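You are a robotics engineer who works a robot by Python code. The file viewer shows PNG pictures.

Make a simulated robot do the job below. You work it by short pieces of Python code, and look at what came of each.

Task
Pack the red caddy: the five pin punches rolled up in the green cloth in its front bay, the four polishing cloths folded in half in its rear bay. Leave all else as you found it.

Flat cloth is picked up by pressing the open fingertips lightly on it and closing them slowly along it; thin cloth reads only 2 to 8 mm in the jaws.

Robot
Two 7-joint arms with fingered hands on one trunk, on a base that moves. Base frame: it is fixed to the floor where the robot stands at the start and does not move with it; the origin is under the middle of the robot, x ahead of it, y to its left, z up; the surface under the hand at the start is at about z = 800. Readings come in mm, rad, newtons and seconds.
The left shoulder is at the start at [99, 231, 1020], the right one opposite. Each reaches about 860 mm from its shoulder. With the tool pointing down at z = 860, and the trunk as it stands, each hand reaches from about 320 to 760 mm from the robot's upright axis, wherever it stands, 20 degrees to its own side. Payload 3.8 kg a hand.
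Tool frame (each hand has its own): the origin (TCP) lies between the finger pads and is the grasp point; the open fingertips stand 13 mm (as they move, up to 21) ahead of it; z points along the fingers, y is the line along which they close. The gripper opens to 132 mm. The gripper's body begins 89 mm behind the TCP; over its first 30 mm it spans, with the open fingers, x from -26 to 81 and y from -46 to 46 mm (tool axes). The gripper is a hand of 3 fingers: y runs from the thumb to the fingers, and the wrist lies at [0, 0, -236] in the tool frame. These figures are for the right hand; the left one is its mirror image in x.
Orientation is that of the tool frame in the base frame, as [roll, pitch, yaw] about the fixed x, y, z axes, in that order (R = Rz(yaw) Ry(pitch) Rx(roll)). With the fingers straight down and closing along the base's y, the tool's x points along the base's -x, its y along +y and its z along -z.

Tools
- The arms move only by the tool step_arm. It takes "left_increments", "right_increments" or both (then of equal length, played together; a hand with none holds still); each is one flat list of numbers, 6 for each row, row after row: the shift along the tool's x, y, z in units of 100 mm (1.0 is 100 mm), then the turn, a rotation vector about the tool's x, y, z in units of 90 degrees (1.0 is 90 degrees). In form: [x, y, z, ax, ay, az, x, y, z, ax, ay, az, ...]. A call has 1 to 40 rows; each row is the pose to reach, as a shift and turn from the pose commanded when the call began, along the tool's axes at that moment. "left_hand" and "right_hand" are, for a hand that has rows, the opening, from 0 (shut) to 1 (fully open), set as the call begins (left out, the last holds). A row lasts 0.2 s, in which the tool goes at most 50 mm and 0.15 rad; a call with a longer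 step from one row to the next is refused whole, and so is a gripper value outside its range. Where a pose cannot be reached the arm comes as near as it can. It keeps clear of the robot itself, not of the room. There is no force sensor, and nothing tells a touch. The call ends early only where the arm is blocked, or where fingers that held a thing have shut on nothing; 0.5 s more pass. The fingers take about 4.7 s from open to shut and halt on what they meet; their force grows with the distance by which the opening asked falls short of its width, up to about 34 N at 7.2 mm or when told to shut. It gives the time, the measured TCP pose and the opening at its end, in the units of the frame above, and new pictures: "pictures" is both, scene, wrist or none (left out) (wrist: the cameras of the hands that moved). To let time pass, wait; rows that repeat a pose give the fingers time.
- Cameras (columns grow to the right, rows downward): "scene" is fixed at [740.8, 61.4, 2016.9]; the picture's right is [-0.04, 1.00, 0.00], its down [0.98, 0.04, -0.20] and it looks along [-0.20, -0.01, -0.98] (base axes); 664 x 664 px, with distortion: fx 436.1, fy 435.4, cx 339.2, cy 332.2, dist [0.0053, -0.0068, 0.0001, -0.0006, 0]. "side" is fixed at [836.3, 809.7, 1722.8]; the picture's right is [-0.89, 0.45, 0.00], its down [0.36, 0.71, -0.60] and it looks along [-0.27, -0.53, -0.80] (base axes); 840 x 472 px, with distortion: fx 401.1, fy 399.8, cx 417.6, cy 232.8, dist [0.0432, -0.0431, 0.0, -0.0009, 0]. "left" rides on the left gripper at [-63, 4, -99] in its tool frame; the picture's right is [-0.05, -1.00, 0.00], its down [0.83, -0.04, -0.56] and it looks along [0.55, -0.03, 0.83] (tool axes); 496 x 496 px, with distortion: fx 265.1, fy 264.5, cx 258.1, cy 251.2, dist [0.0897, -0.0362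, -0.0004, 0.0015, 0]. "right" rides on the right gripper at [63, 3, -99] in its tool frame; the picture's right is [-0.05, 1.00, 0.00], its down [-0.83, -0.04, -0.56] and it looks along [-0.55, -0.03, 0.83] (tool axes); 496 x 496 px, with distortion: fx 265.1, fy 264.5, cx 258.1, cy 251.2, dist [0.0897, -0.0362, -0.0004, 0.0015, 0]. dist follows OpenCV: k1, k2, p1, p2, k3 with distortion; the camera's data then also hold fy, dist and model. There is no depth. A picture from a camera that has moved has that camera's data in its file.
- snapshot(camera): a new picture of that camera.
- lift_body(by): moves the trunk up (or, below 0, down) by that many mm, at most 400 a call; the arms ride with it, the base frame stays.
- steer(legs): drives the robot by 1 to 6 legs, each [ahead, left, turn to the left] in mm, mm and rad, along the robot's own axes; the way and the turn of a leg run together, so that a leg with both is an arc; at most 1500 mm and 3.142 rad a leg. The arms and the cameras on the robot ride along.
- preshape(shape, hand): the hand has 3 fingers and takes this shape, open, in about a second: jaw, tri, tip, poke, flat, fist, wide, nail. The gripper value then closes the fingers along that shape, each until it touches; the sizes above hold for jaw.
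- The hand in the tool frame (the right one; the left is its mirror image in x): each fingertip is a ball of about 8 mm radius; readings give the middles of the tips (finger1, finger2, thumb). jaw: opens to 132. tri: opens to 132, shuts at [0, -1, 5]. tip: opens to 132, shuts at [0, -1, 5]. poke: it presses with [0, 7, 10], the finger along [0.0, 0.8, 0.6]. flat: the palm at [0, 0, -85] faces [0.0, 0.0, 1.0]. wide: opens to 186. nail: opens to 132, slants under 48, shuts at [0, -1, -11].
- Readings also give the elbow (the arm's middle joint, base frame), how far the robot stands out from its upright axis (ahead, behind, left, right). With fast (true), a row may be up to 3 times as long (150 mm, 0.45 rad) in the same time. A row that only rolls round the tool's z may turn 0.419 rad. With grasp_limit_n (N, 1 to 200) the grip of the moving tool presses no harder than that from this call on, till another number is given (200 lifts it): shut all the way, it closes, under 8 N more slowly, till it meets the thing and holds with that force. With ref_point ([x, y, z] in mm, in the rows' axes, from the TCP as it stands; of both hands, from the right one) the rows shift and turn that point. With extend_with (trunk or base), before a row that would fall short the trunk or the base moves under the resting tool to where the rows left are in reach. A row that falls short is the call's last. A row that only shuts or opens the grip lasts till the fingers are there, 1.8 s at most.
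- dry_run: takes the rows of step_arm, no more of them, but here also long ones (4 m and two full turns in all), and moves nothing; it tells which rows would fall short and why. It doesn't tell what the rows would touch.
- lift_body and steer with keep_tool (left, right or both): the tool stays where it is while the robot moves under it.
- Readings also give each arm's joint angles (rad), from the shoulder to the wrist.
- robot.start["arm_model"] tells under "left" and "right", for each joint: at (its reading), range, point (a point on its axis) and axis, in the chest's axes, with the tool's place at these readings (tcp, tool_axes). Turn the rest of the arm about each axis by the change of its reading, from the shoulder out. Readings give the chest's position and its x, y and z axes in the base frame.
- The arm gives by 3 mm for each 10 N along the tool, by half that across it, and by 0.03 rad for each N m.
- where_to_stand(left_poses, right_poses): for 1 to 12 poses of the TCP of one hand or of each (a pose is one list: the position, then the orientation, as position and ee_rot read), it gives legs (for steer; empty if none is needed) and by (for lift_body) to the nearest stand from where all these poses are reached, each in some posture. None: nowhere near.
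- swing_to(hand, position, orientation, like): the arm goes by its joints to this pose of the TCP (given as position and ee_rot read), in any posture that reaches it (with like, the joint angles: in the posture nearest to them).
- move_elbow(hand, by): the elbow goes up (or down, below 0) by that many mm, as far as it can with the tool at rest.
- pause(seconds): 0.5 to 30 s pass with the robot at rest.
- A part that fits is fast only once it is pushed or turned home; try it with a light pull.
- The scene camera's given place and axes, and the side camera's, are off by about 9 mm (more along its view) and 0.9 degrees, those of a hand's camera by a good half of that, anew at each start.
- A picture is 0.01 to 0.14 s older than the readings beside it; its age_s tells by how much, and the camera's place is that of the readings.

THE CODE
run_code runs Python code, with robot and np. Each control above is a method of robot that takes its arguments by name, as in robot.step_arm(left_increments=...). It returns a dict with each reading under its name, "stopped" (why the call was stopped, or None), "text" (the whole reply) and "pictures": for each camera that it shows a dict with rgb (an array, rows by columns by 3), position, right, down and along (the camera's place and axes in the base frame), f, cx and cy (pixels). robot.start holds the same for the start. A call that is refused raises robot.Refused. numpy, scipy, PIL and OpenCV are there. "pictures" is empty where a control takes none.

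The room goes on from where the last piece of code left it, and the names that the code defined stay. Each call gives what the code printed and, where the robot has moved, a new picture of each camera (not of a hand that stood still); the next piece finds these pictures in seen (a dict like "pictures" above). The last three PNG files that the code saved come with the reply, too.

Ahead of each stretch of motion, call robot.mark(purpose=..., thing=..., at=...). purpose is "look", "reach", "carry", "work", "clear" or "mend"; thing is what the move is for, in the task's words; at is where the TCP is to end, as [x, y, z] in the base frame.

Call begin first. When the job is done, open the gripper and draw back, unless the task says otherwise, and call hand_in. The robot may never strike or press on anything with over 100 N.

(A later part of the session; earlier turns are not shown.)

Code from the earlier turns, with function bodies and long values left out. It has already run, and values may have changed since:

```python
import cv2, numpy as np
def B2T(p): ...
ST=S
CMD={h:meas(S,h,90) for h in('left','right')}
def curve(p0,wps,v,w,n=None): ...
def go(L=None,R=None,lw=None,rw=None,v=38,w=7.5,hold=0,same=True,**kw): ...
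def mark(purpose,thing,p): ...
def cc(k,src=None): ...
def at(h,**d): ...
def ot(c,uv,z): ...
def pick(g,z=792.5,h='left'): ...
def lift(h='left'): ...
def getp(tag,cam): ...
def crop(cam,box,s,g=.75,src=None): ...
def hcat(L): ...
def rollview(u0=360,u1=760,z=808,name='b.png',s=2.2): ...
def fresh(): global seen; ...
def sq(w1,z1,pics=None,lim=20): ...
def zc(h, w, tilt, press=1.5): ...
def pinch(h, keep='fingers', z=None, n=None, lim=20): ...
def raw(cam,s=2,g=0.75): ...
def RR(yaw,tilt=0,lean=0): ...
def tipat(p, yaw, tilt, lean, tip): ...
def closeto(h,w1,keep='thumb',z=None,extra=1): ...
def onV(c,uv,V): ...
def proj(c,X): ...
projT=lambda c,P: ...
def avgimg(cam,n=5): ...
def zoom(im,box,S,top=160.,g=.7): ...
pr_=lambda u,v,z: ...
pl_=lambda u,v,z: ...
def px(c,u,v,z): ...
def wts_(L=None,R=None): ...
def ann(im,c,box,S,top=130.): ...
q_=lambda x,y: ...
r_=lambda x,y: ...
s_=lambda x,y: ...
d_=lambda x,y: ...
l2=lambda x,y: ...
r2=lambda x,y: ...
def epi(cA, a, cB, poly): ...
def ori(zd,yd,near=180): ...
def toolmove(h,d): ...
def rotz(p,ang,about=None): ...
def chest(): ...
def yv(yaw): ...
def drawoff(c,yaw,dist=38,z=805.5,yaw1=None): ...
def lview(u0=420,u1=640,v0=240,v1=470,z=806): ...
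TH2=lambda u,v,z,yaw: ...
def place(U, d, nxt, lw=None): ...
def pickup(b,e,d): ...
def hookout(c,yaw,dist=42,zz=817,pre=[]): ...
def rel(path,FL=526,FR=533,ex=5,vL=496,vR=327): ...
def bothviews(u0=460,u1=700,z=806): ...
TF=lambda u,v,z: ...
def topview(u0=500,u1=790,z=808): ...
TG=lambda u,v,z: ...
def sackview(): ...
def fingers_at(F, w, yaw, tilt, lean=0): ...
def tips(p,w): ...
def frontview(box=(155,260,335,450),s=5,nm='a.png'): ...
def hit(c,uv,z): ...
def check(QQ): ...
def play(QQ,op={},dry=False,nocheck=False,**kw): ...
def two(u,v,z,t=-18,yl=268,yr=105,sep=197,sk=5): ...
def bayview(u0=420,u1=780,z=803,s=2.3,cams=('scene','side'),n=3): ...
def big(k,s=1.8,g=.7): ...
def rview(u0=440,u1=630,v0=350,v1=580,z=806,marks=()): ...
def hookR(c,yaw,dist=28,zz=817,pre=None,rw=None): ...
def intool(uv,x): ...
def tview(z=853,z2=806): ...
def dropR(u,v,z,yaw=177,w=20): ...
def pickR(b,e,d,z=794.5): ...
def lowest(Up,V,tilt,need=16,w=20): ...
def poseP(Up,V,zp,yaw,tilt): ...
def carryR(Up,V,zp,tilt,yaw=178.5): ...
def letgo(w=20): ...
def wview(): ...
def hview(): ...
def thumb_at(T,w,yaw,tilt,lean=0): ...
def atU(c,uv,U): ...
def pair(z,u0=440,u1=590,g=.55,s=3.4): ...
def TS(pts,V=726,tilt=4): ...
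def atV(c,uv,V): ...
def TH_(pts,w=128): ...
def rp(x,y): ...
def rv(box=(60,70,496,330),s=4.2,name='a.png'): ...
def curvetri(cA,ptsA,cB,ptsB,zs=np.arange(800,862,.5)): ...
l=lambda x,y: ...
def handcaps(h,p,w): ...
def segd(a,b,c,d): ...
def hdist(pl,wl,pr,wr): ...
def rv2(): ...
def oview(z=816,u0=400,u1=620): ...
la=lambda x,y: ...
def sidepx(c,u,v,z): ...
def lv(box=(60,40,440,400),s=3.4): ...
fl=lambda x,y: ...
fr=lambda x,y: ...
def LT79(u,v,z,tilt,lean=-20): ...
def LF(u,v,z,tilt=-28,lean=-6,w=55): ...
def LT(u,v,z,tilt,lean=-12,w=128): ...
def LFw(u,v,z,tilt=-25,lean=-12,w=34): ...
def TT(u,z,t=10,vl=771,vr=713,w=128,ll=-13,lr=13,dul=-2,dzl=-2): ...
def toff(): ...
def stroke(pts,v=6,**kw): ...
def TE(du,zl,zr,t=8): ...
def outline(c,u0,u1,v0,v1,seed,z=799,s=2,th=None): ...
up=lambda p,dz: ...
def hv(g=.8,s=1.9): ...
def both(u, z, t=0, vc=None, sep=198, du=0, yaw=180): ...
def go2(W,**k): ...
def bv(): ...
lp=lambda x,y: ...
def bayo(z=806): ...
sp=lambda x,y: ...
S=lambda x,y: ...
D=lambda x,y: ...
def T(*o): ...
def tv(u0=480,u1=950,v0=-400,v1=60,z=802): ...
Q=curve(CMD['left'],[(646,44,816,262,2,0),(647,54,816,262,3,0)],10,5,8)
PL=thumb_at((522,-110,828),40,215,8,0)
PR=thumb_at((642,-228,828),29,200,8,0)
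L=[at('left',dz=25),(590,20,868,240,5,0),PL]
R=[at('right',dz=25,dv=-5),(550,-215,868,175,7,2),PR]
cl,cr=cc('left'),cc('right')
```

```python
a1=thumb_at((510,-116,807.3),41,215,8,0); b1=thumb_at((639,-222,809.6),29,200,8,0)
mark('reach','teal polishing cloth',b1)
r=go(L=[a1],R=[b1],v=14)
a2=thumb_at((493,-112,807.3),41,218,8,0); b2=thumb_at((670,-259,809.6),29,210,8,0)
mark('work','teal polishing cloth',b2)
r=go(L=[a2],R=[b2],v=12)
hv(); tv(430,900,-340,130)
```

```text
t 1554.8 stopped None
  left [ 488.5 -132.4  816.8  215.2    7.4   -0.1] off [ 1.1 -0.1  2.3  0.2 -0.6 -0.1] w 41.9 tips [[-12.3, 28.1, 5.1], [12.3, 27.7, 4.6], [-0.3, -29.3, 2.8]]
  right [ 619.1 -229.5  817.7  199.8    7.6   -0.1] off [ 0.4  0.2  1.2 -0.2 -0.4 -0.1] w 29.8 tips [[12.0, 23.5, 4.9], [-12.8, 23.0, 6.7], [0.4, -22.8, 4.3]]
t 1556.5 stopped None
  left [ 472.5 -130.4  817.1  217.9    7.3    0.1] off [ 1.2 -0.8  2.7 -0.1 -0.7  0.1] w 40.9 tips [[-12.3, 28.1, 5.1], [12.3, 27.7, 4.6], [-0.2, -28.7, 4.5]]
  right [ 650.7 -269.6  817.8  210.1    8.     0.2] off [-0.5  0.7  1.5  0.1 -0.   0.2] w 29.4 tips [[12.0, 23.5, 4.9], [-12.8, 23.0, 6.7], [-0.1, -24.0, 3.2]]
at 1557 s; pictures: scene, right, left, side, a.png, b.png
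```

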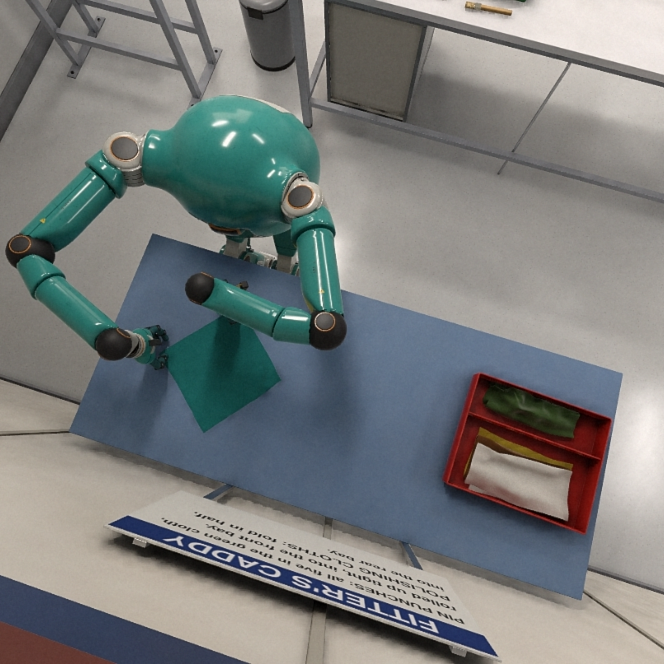

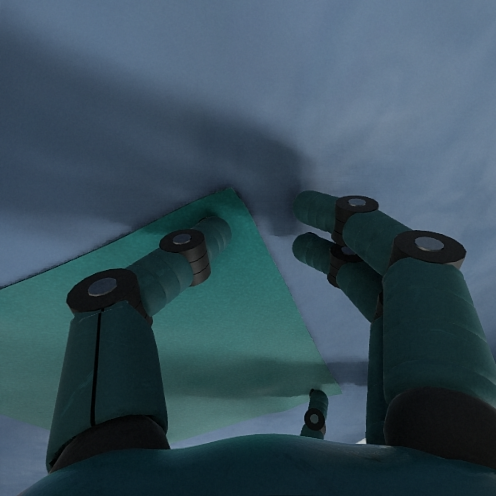

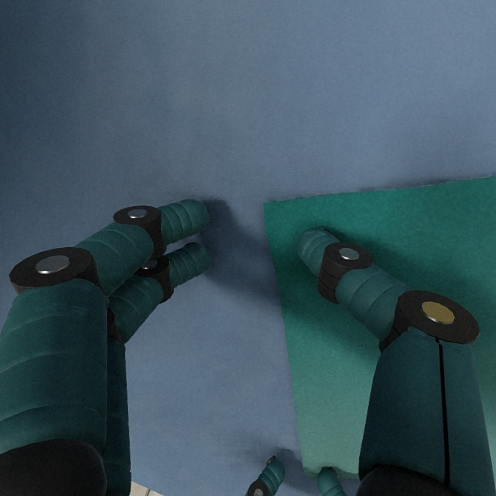

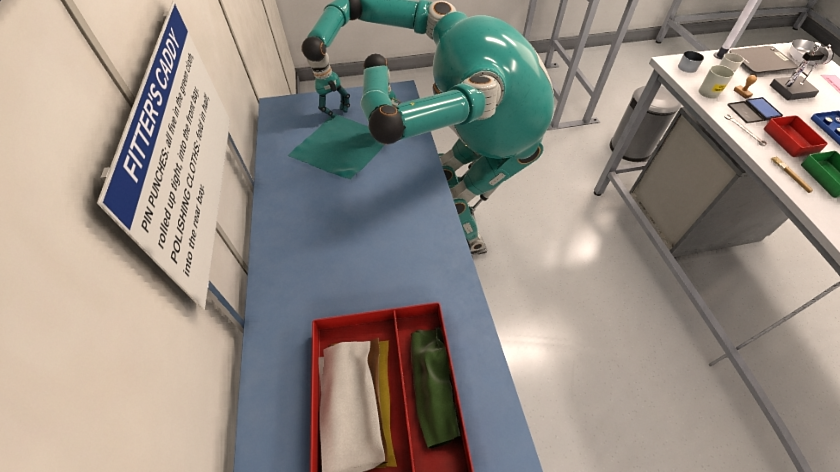

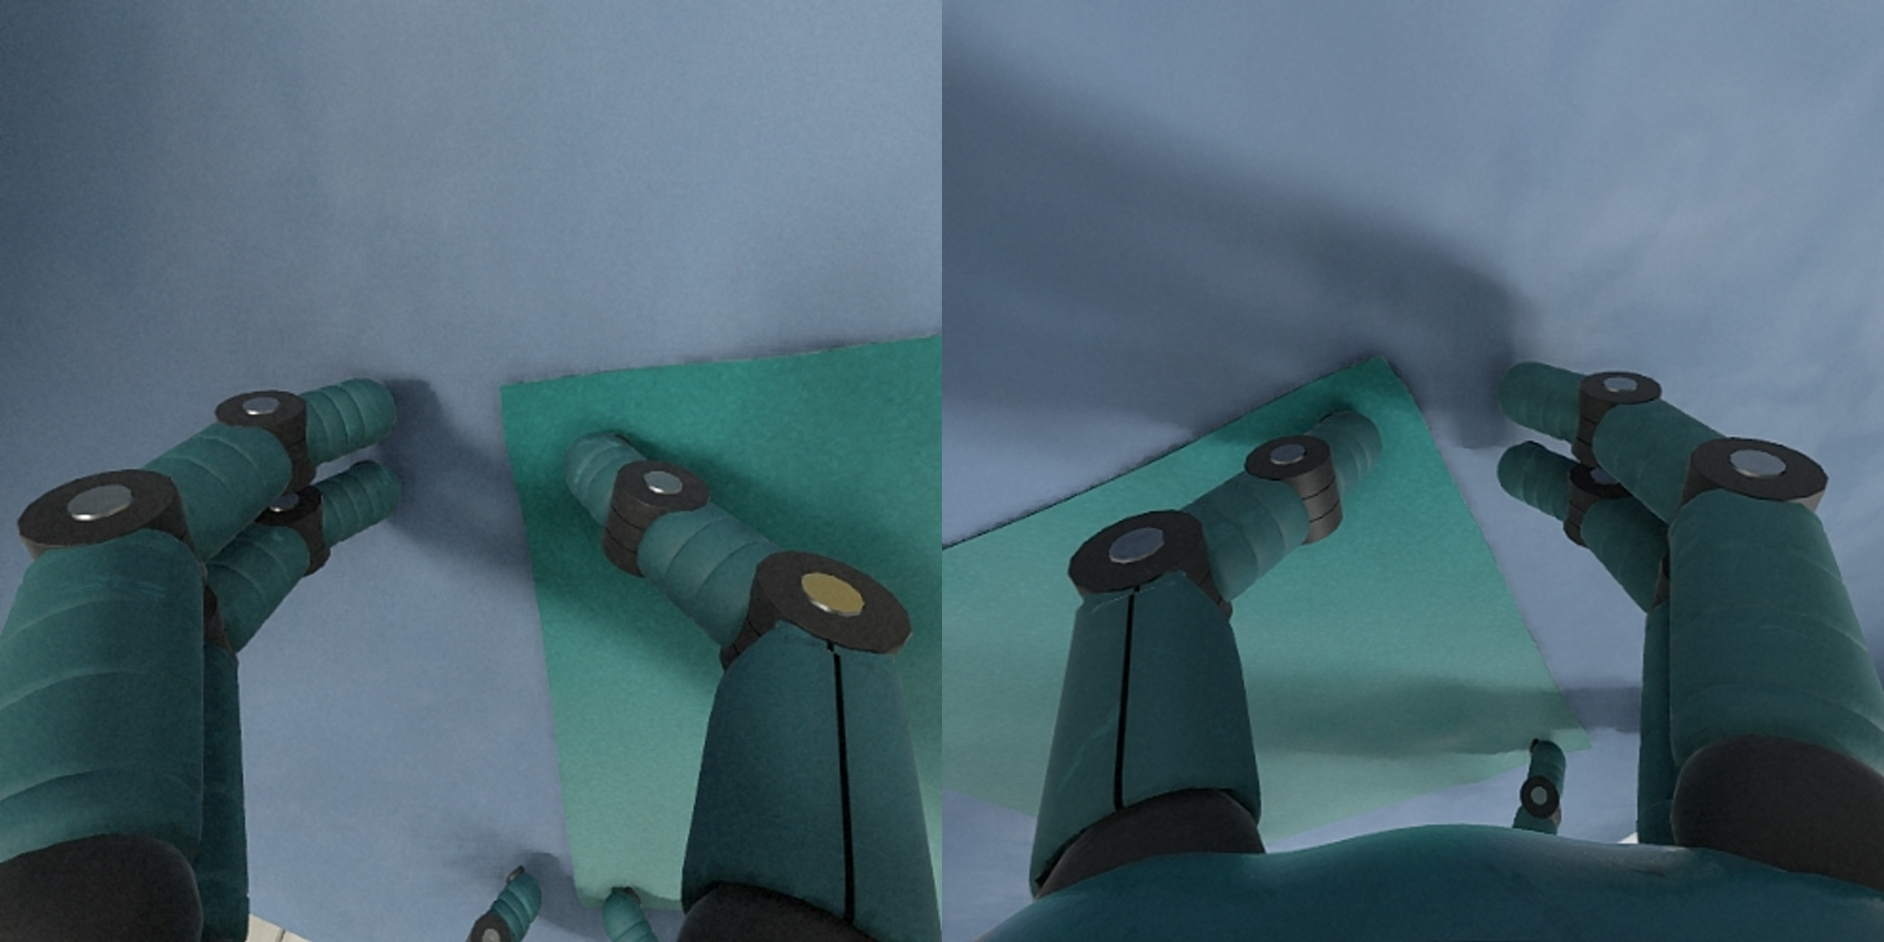

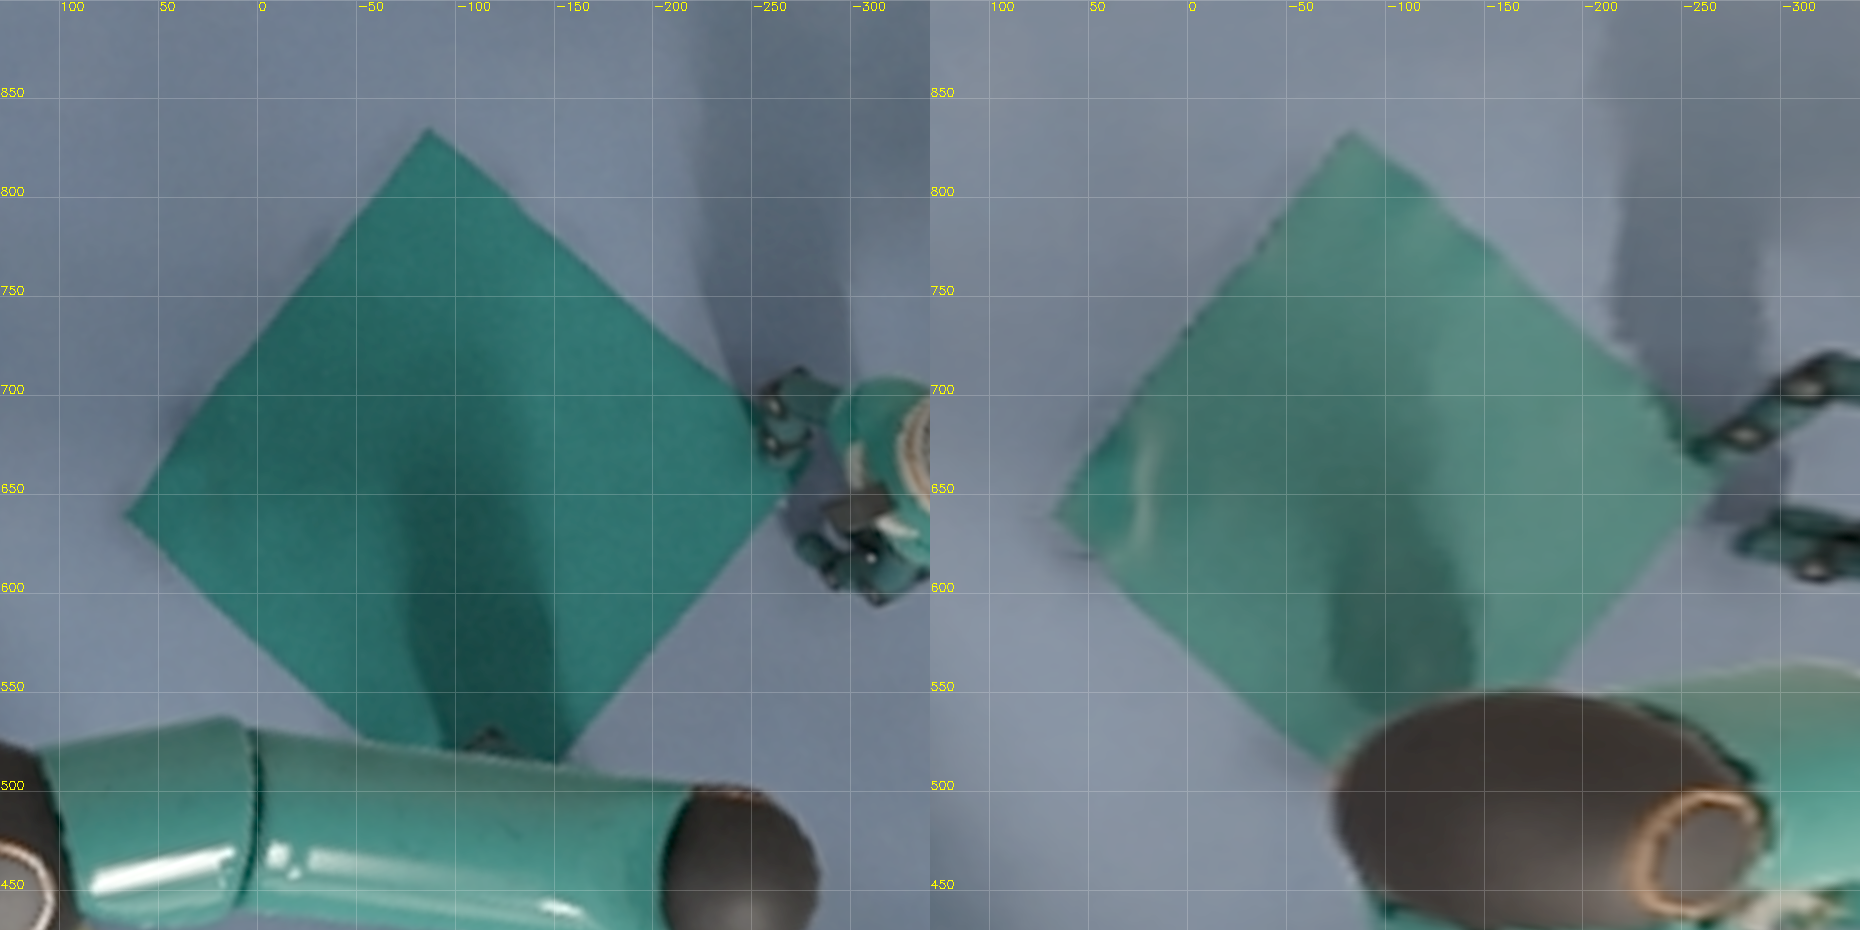

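```python
cl,cr=cc('left'),cc('right')
Cl=ot(cl,lp(501,385),800); Dl=ot(cl,lp(580,903),800); El=ot(cl,lp(935,336),800)
Dr=ot(cr,rp(1381,355),800); Cr=ot(cr,rp(1592,748),800); Er=ot(cr,rp(948,546),800)
print(Cl,Dl,El,Dr,Cr,Er)
for a,b in((Cl,Dl),(Cl,El),(Dr,Cr),(Dr,Er)):
    d=(b-a)[:2]; print(np.linalg.norm(d).round(1),np.degrees(np.arctan2(d[1],d[0])).round(1))
PL=np.array([571,-38,850,230,0,0.]); PR=np.array([728,-164,850,230,0,0.])
mark('reach','teal polishing cloth',PR)
L=[at('left',dz=18,du=4,dv=4),PL]; R=[at('right',dz=18,du=4,dv=4),PR]
go(L=L,R=R,v=30,dry=True)
r=go(L=L,R=R,v=30,lw=35,rw=35)
hv(); tv(430,900,-340,130)
```

```text
[ 465.2 -116.8  800. ] [ 658.2 -279.   800. ] [525.4 -47.5 800. ] [ 669.3 -279.4  800. ] [ 479.1 -123.1  800. ] [ 752.8 -179.4  800. ]
252.1 -40.0
91.8 49.0
246.2 140.6
130.3 50.1
7 rows: every row is in reach
left fingertips at the last pose, as now bent (base frame): [[510.0, -197.0, 845.0], [523.0, -216.0, 845.0], [563.0, -174.0, 846.0]]
right fingertips at the last pose, as now bent (base frame): [[644.0, -377.0, 845.0], [631.0, -357.0, 844.0], [676.0, -340.0, 846.0]]
t 1558.3 stopped None
  left [571.2 -38.  850.4 230.1   0.3   0.1] off [ 0.2 -0.   0.4  0.1  0.3  0.1] w 34.4 tips [[-11.6, 25.5, 5.5], [12.2, 25.0, 4.5], [-0.3, -25.5, 4.2]]
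  right [ 727.7 -163.5  849.5  230.     0.2   -0.1] off [-0.3  0.5 -0.5  0.   0.2 -0.1] w 33.8 tips [[11.9, 26.6, 5.1], [-12.0, 25.3, 6.3], [0.4, -27.3, 4.0]]
at 1558 s; pictures: scene, right, left, side, a.png, b.png
```

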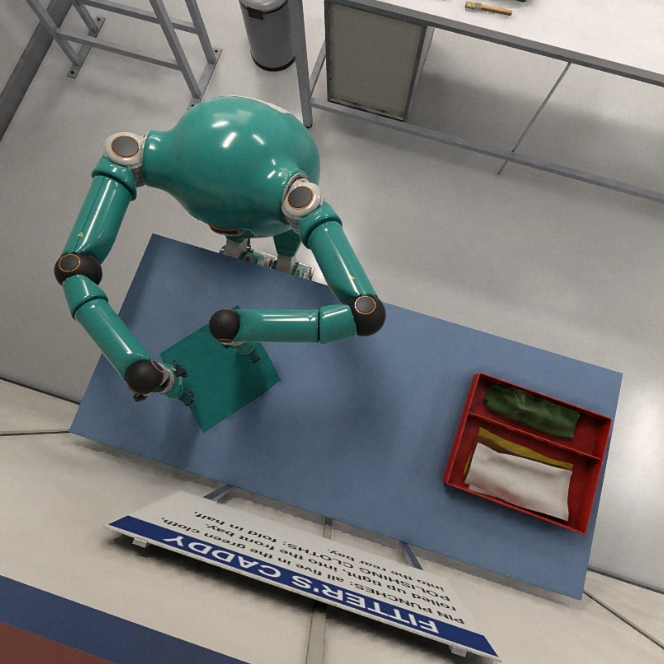

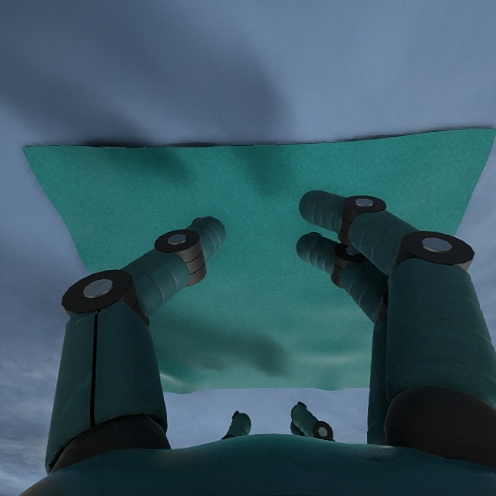

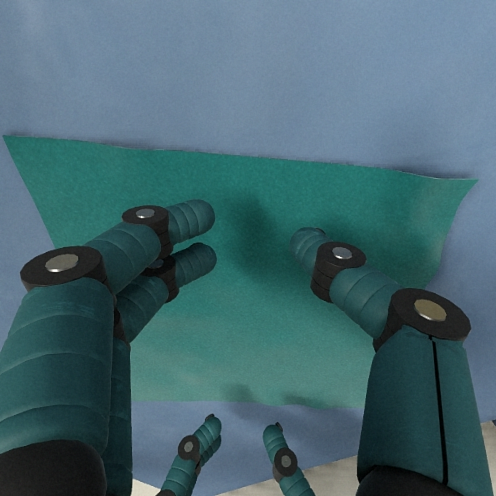

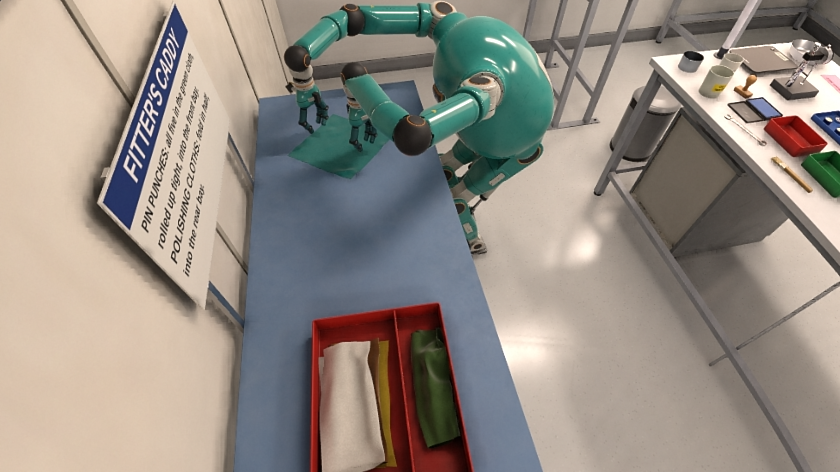

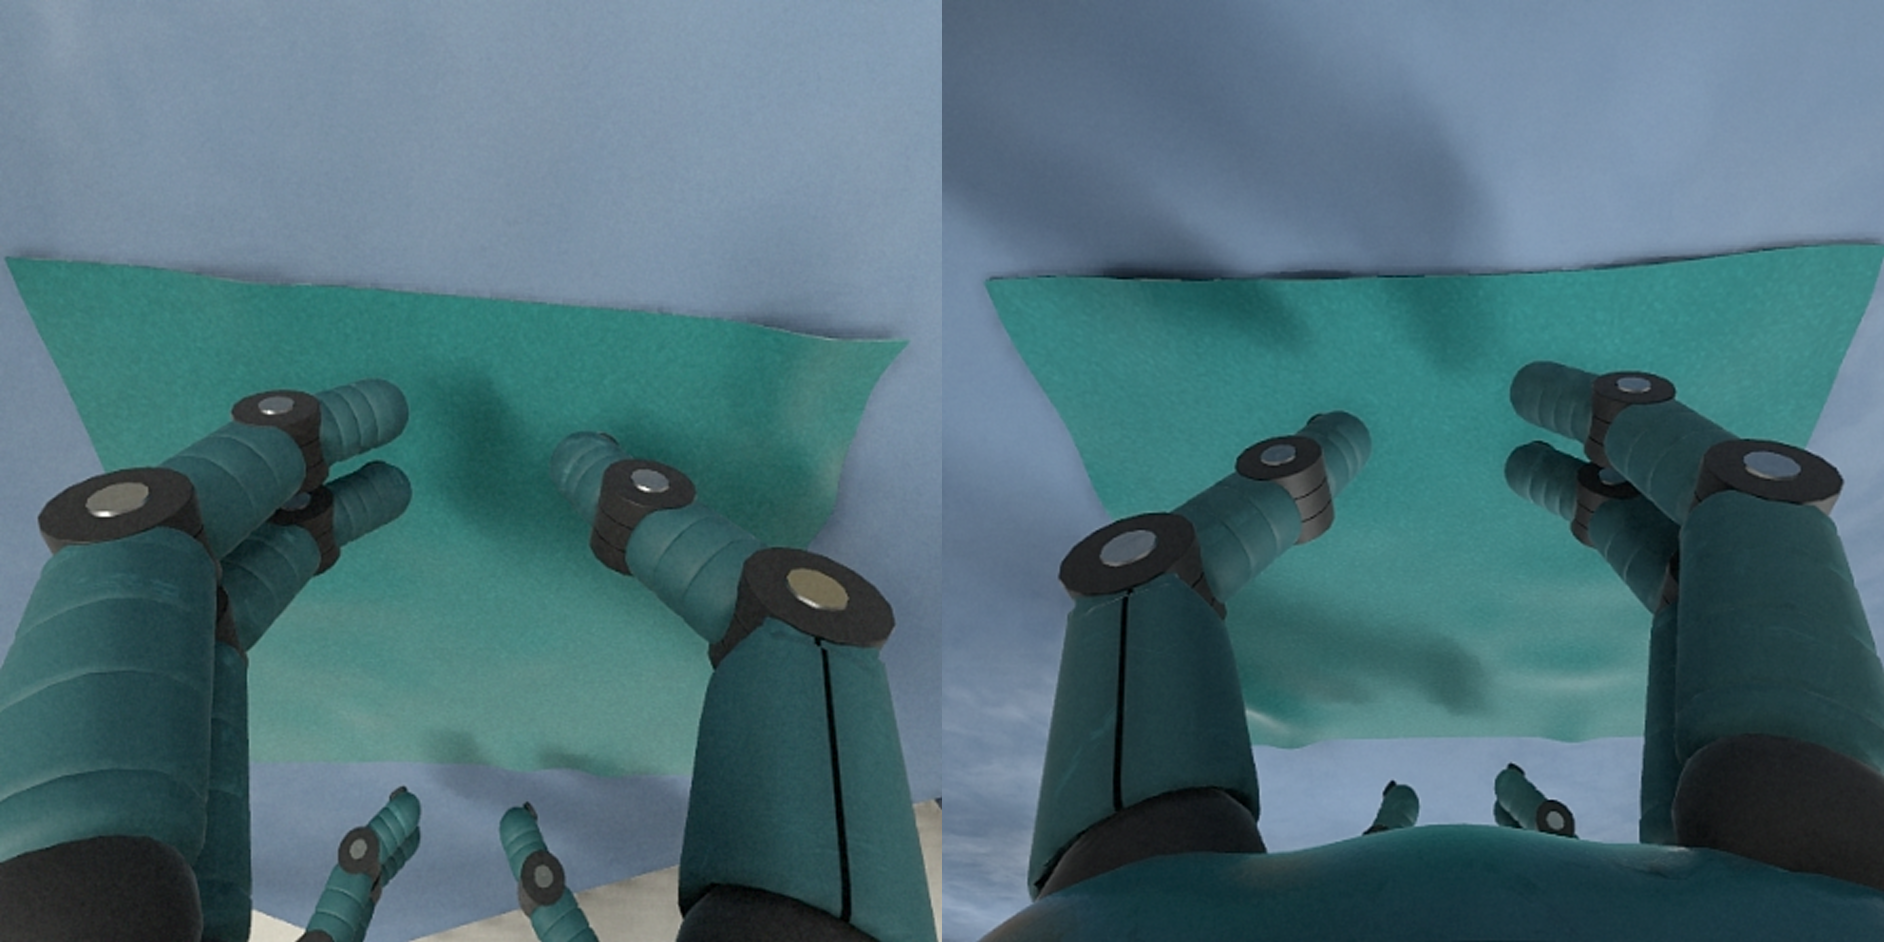

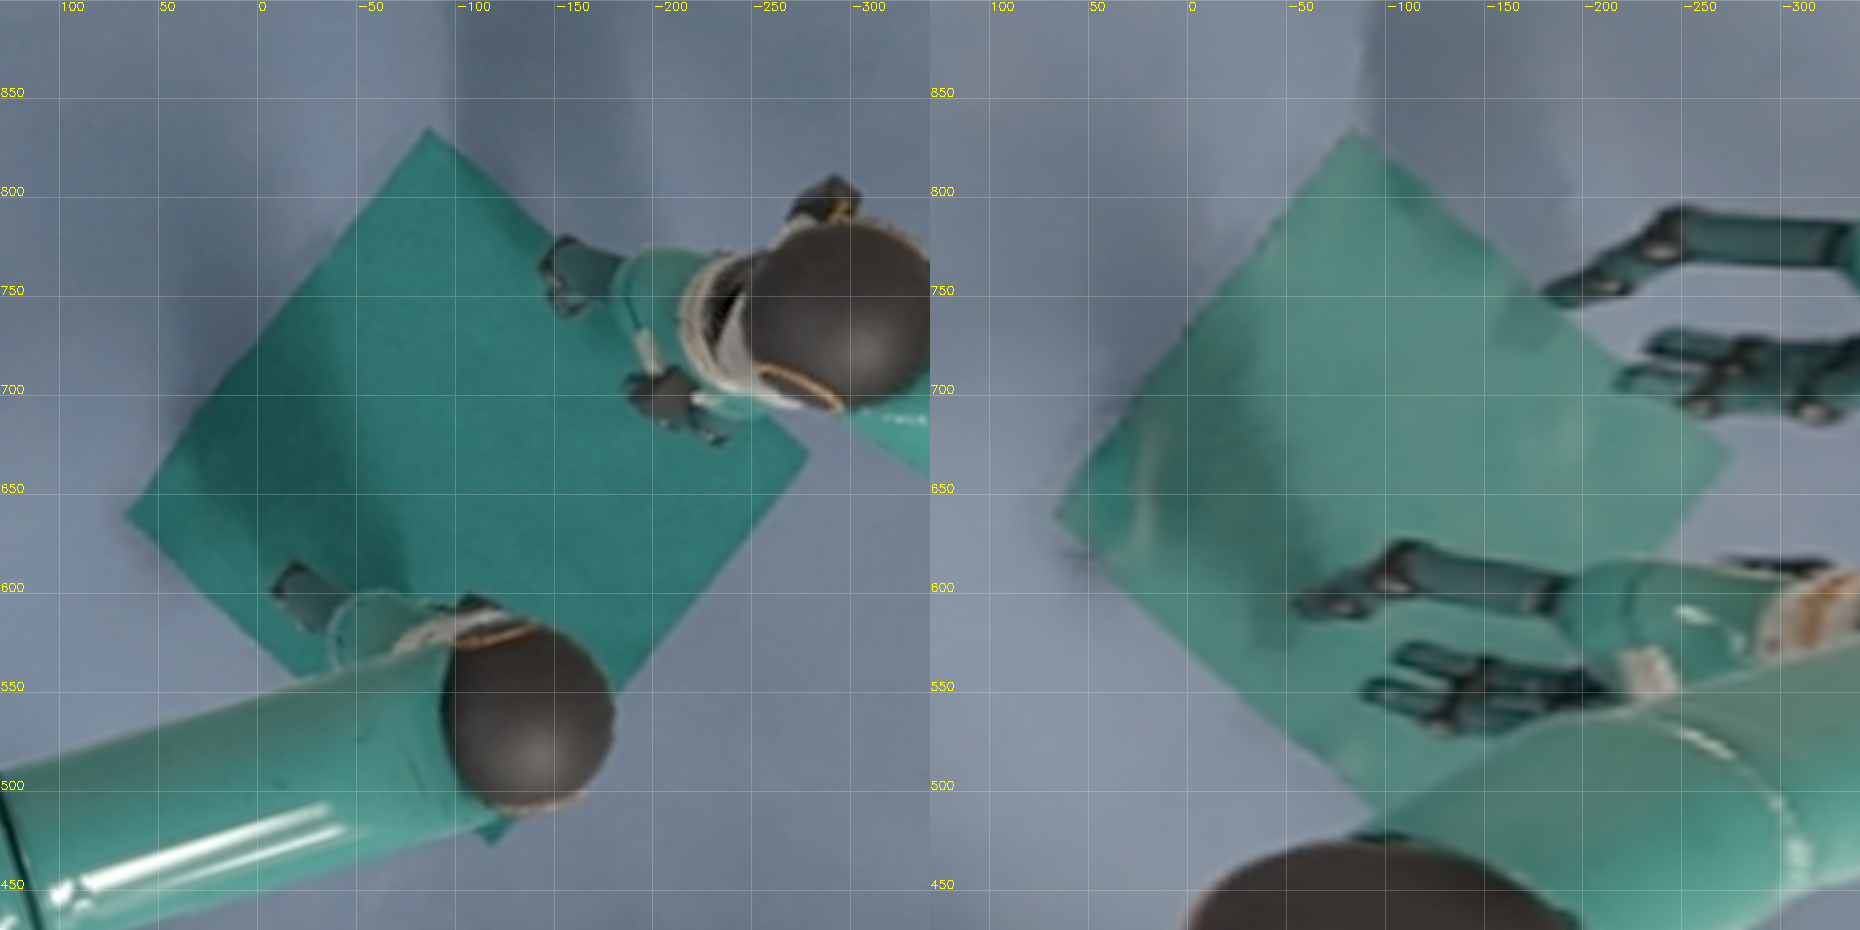

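```python
cl,cr=cc('left'),cc('right')
C_=ot(cl,lp(5,256),800); A_=ot(cl,lp(910,341),802)
B_=ot(cr,rp(986,279),801); D_=ot(cr,rp(1883,243),801)
print(C_,A_,B_,D_, np.linalg.norm(A_-C_),np.linalg.norm(B_-D_))
ml=(C_+A_)/2; mr=(B_+D_)/2
for h,m in(('left',ml),('right',mr)):
    y=np.array([np.cos(np.radians(50)),np.sin(np.radians(50))]); x=np.array([y[1],-y[0]])
    d=m[:2]-B2T(np.array(ST[h+'_position']))[:2]; print(h,m,'toward thumb',(d@y).round(1),'along ridge',(d@x).round(1))
print(ST['left_fingertips'],ST['right_fingertips'])
```

```text
[ 467.6 -117.9  800. ] [634.2  66.6 802. ] [832.9 -89.6 801. ] [ 671.7 -276.1  801. ] 248.59567574678368 246.51103423579235
left [550.9  -25.65 801.  ] toward thumb -3.6 along ridge -23.5
right [ 752.3  -182.85  801.  ] toward thumb 1.0 along ridge 31.3
[[-11.6, 25.5, 5.5], [12.2, 25.0, 4.5], [-0.3, -25.5, 4.2]] [[11.9, 26.6, 5.1], [-12.0, 25.3, 6.3], [0.4, -27.3, 4.0]]
at 1558 s; pictures: none, as the robot has not moved
```

```python
PL=np.array([573,-42.9,812,230,1.2,0.]); PR=np.array([730.6,-165.3,813.2,230,1.0,0.])
mark('reach','teal polishing cloth',PR)
r=go(L=[up(PL,14),PL],R=[up(PR,14),PR],v=16)
hv()
```

```text
t 1559.6 stopped None
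  left [572.5 -43.4 814.  230.    1.   -0.2] off [-0.5 -0.5  2.   0.  -0.2 -0.2] w 34.7 tips [[-11.6, 25.5, 5.5], [12.2, 25.0, 4.5], [-0.3, -25.5, 4.2]]
  right [ 730.3 -165.7  815.2  230.     0.6   -0.3] off [-0.3 -0.4  2.  -0.  -0.4 -0.3] w 34.1 tips [[11.8, 25.1, 4.9], [-12.0, 25.3, 6.3], [0.4, -27.3, 4.0]]
at 1560 s; pictures: scene, right, left, side, a.png
```

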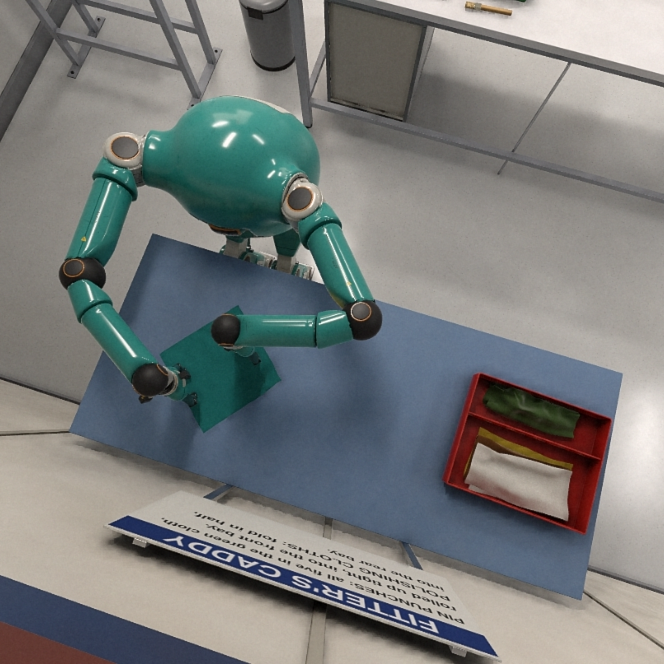

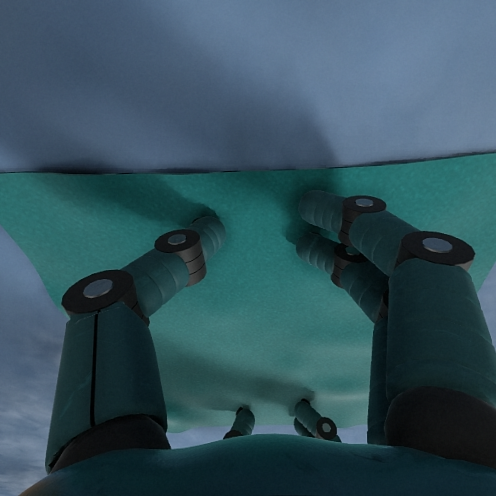

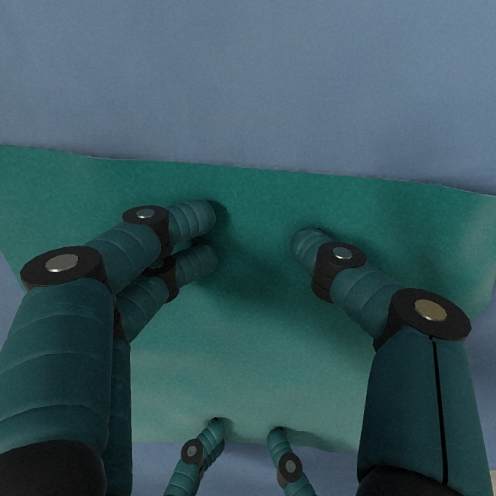

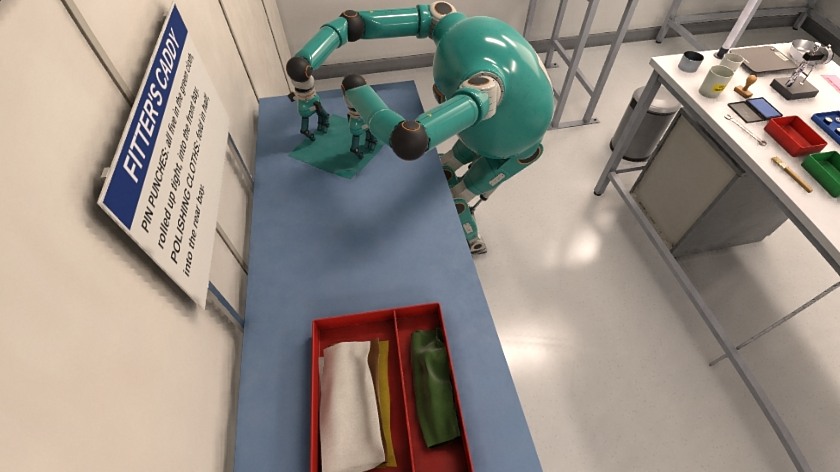

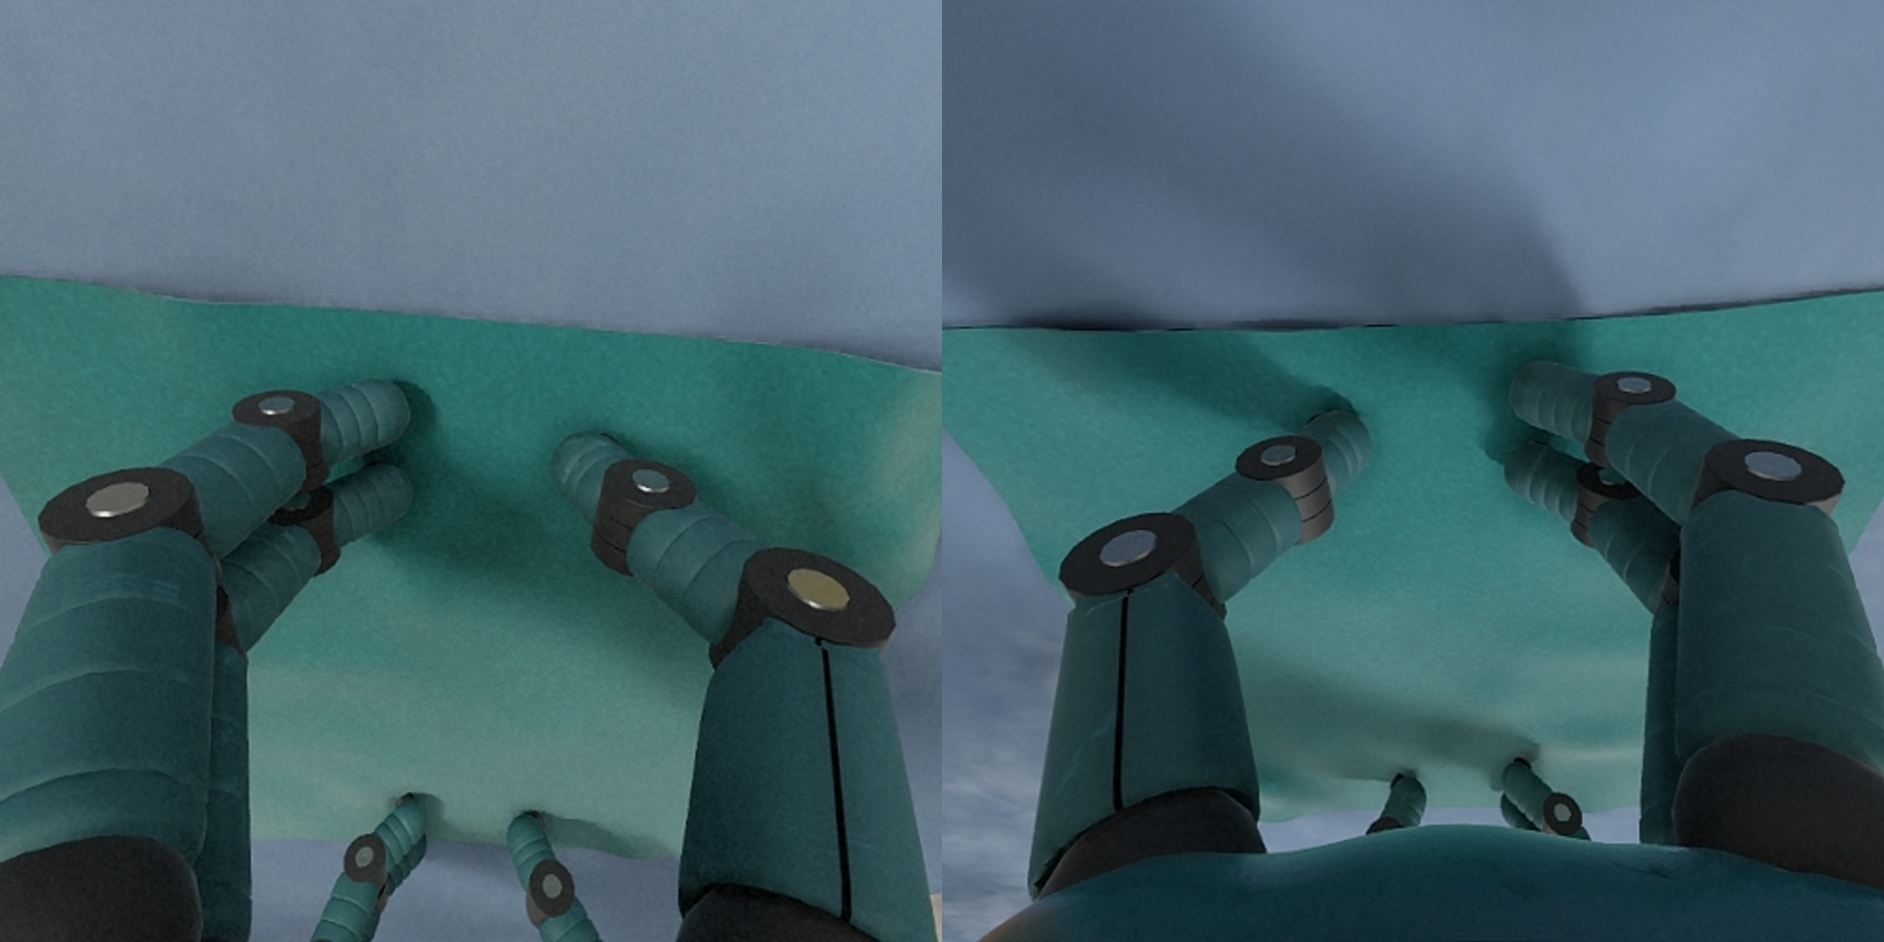

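```python
mark('reach','teal polishing cloth',CMD['right'])
r=play({'left':pinch('left',None,z=812,n=7),'right':pinch('right',None,z=813.2,n=7)},{'left':0,'right':0},grasp_limit_n=18)
hv(); import shutil; shutil.copy('a.png','c.png')
mark('carry','teal polishing cloth',at('right',z=848))
r=go(L=[at('left',z=847)],R=[at('right',z=848)],v=16)
hv()
```

```text
t 1563.6 stopped None
  left [573.2 -43.6 814.1 230.1   0.9  -0.1] off [ 0.2 -0.7  2.1  0.1 -0.3 -0.1] w 0.0 tips [[-11.9, 3.5, 5.1], [12.1, 4.6, 5.2], [-0.6, -7.7, 4.3]]
  right [ 730.4 -164.9  815.1  230.1    0.9   -0.2] off [-0.2  0.4  1.9  0.1 -0.1 -0.2] w 0.0 tips [[11.6, 6.1, 4.8], [-11.4, 5.6, 6.1], [0.2, -9.1, 4.0]]
t 1565.0 stopped None
  left [572.7 -42.9 847.4 230.    1.1  -0.2] off [-0.3 -0.   0.4  0.  -0.1 -0.2] w 0.0 tips [[-11.9, 3.5, 5.1], [12.1, 4.6, 5.2], [0.0, -6.9, 3.8]]
  right [ 730.  -165.8  847.6  230.     1.    -0.3] off [-0.6 -0.5 -0.4 -0.   0.  -0.3] w 0.0 tips [[11.7, 4.7, 4.8], [-11.8, 5.1, 5.4], [-0.5, -8.2, 4.6]]
at 1565 s; pictures: scene, right, left, side, c.png, a.png
```

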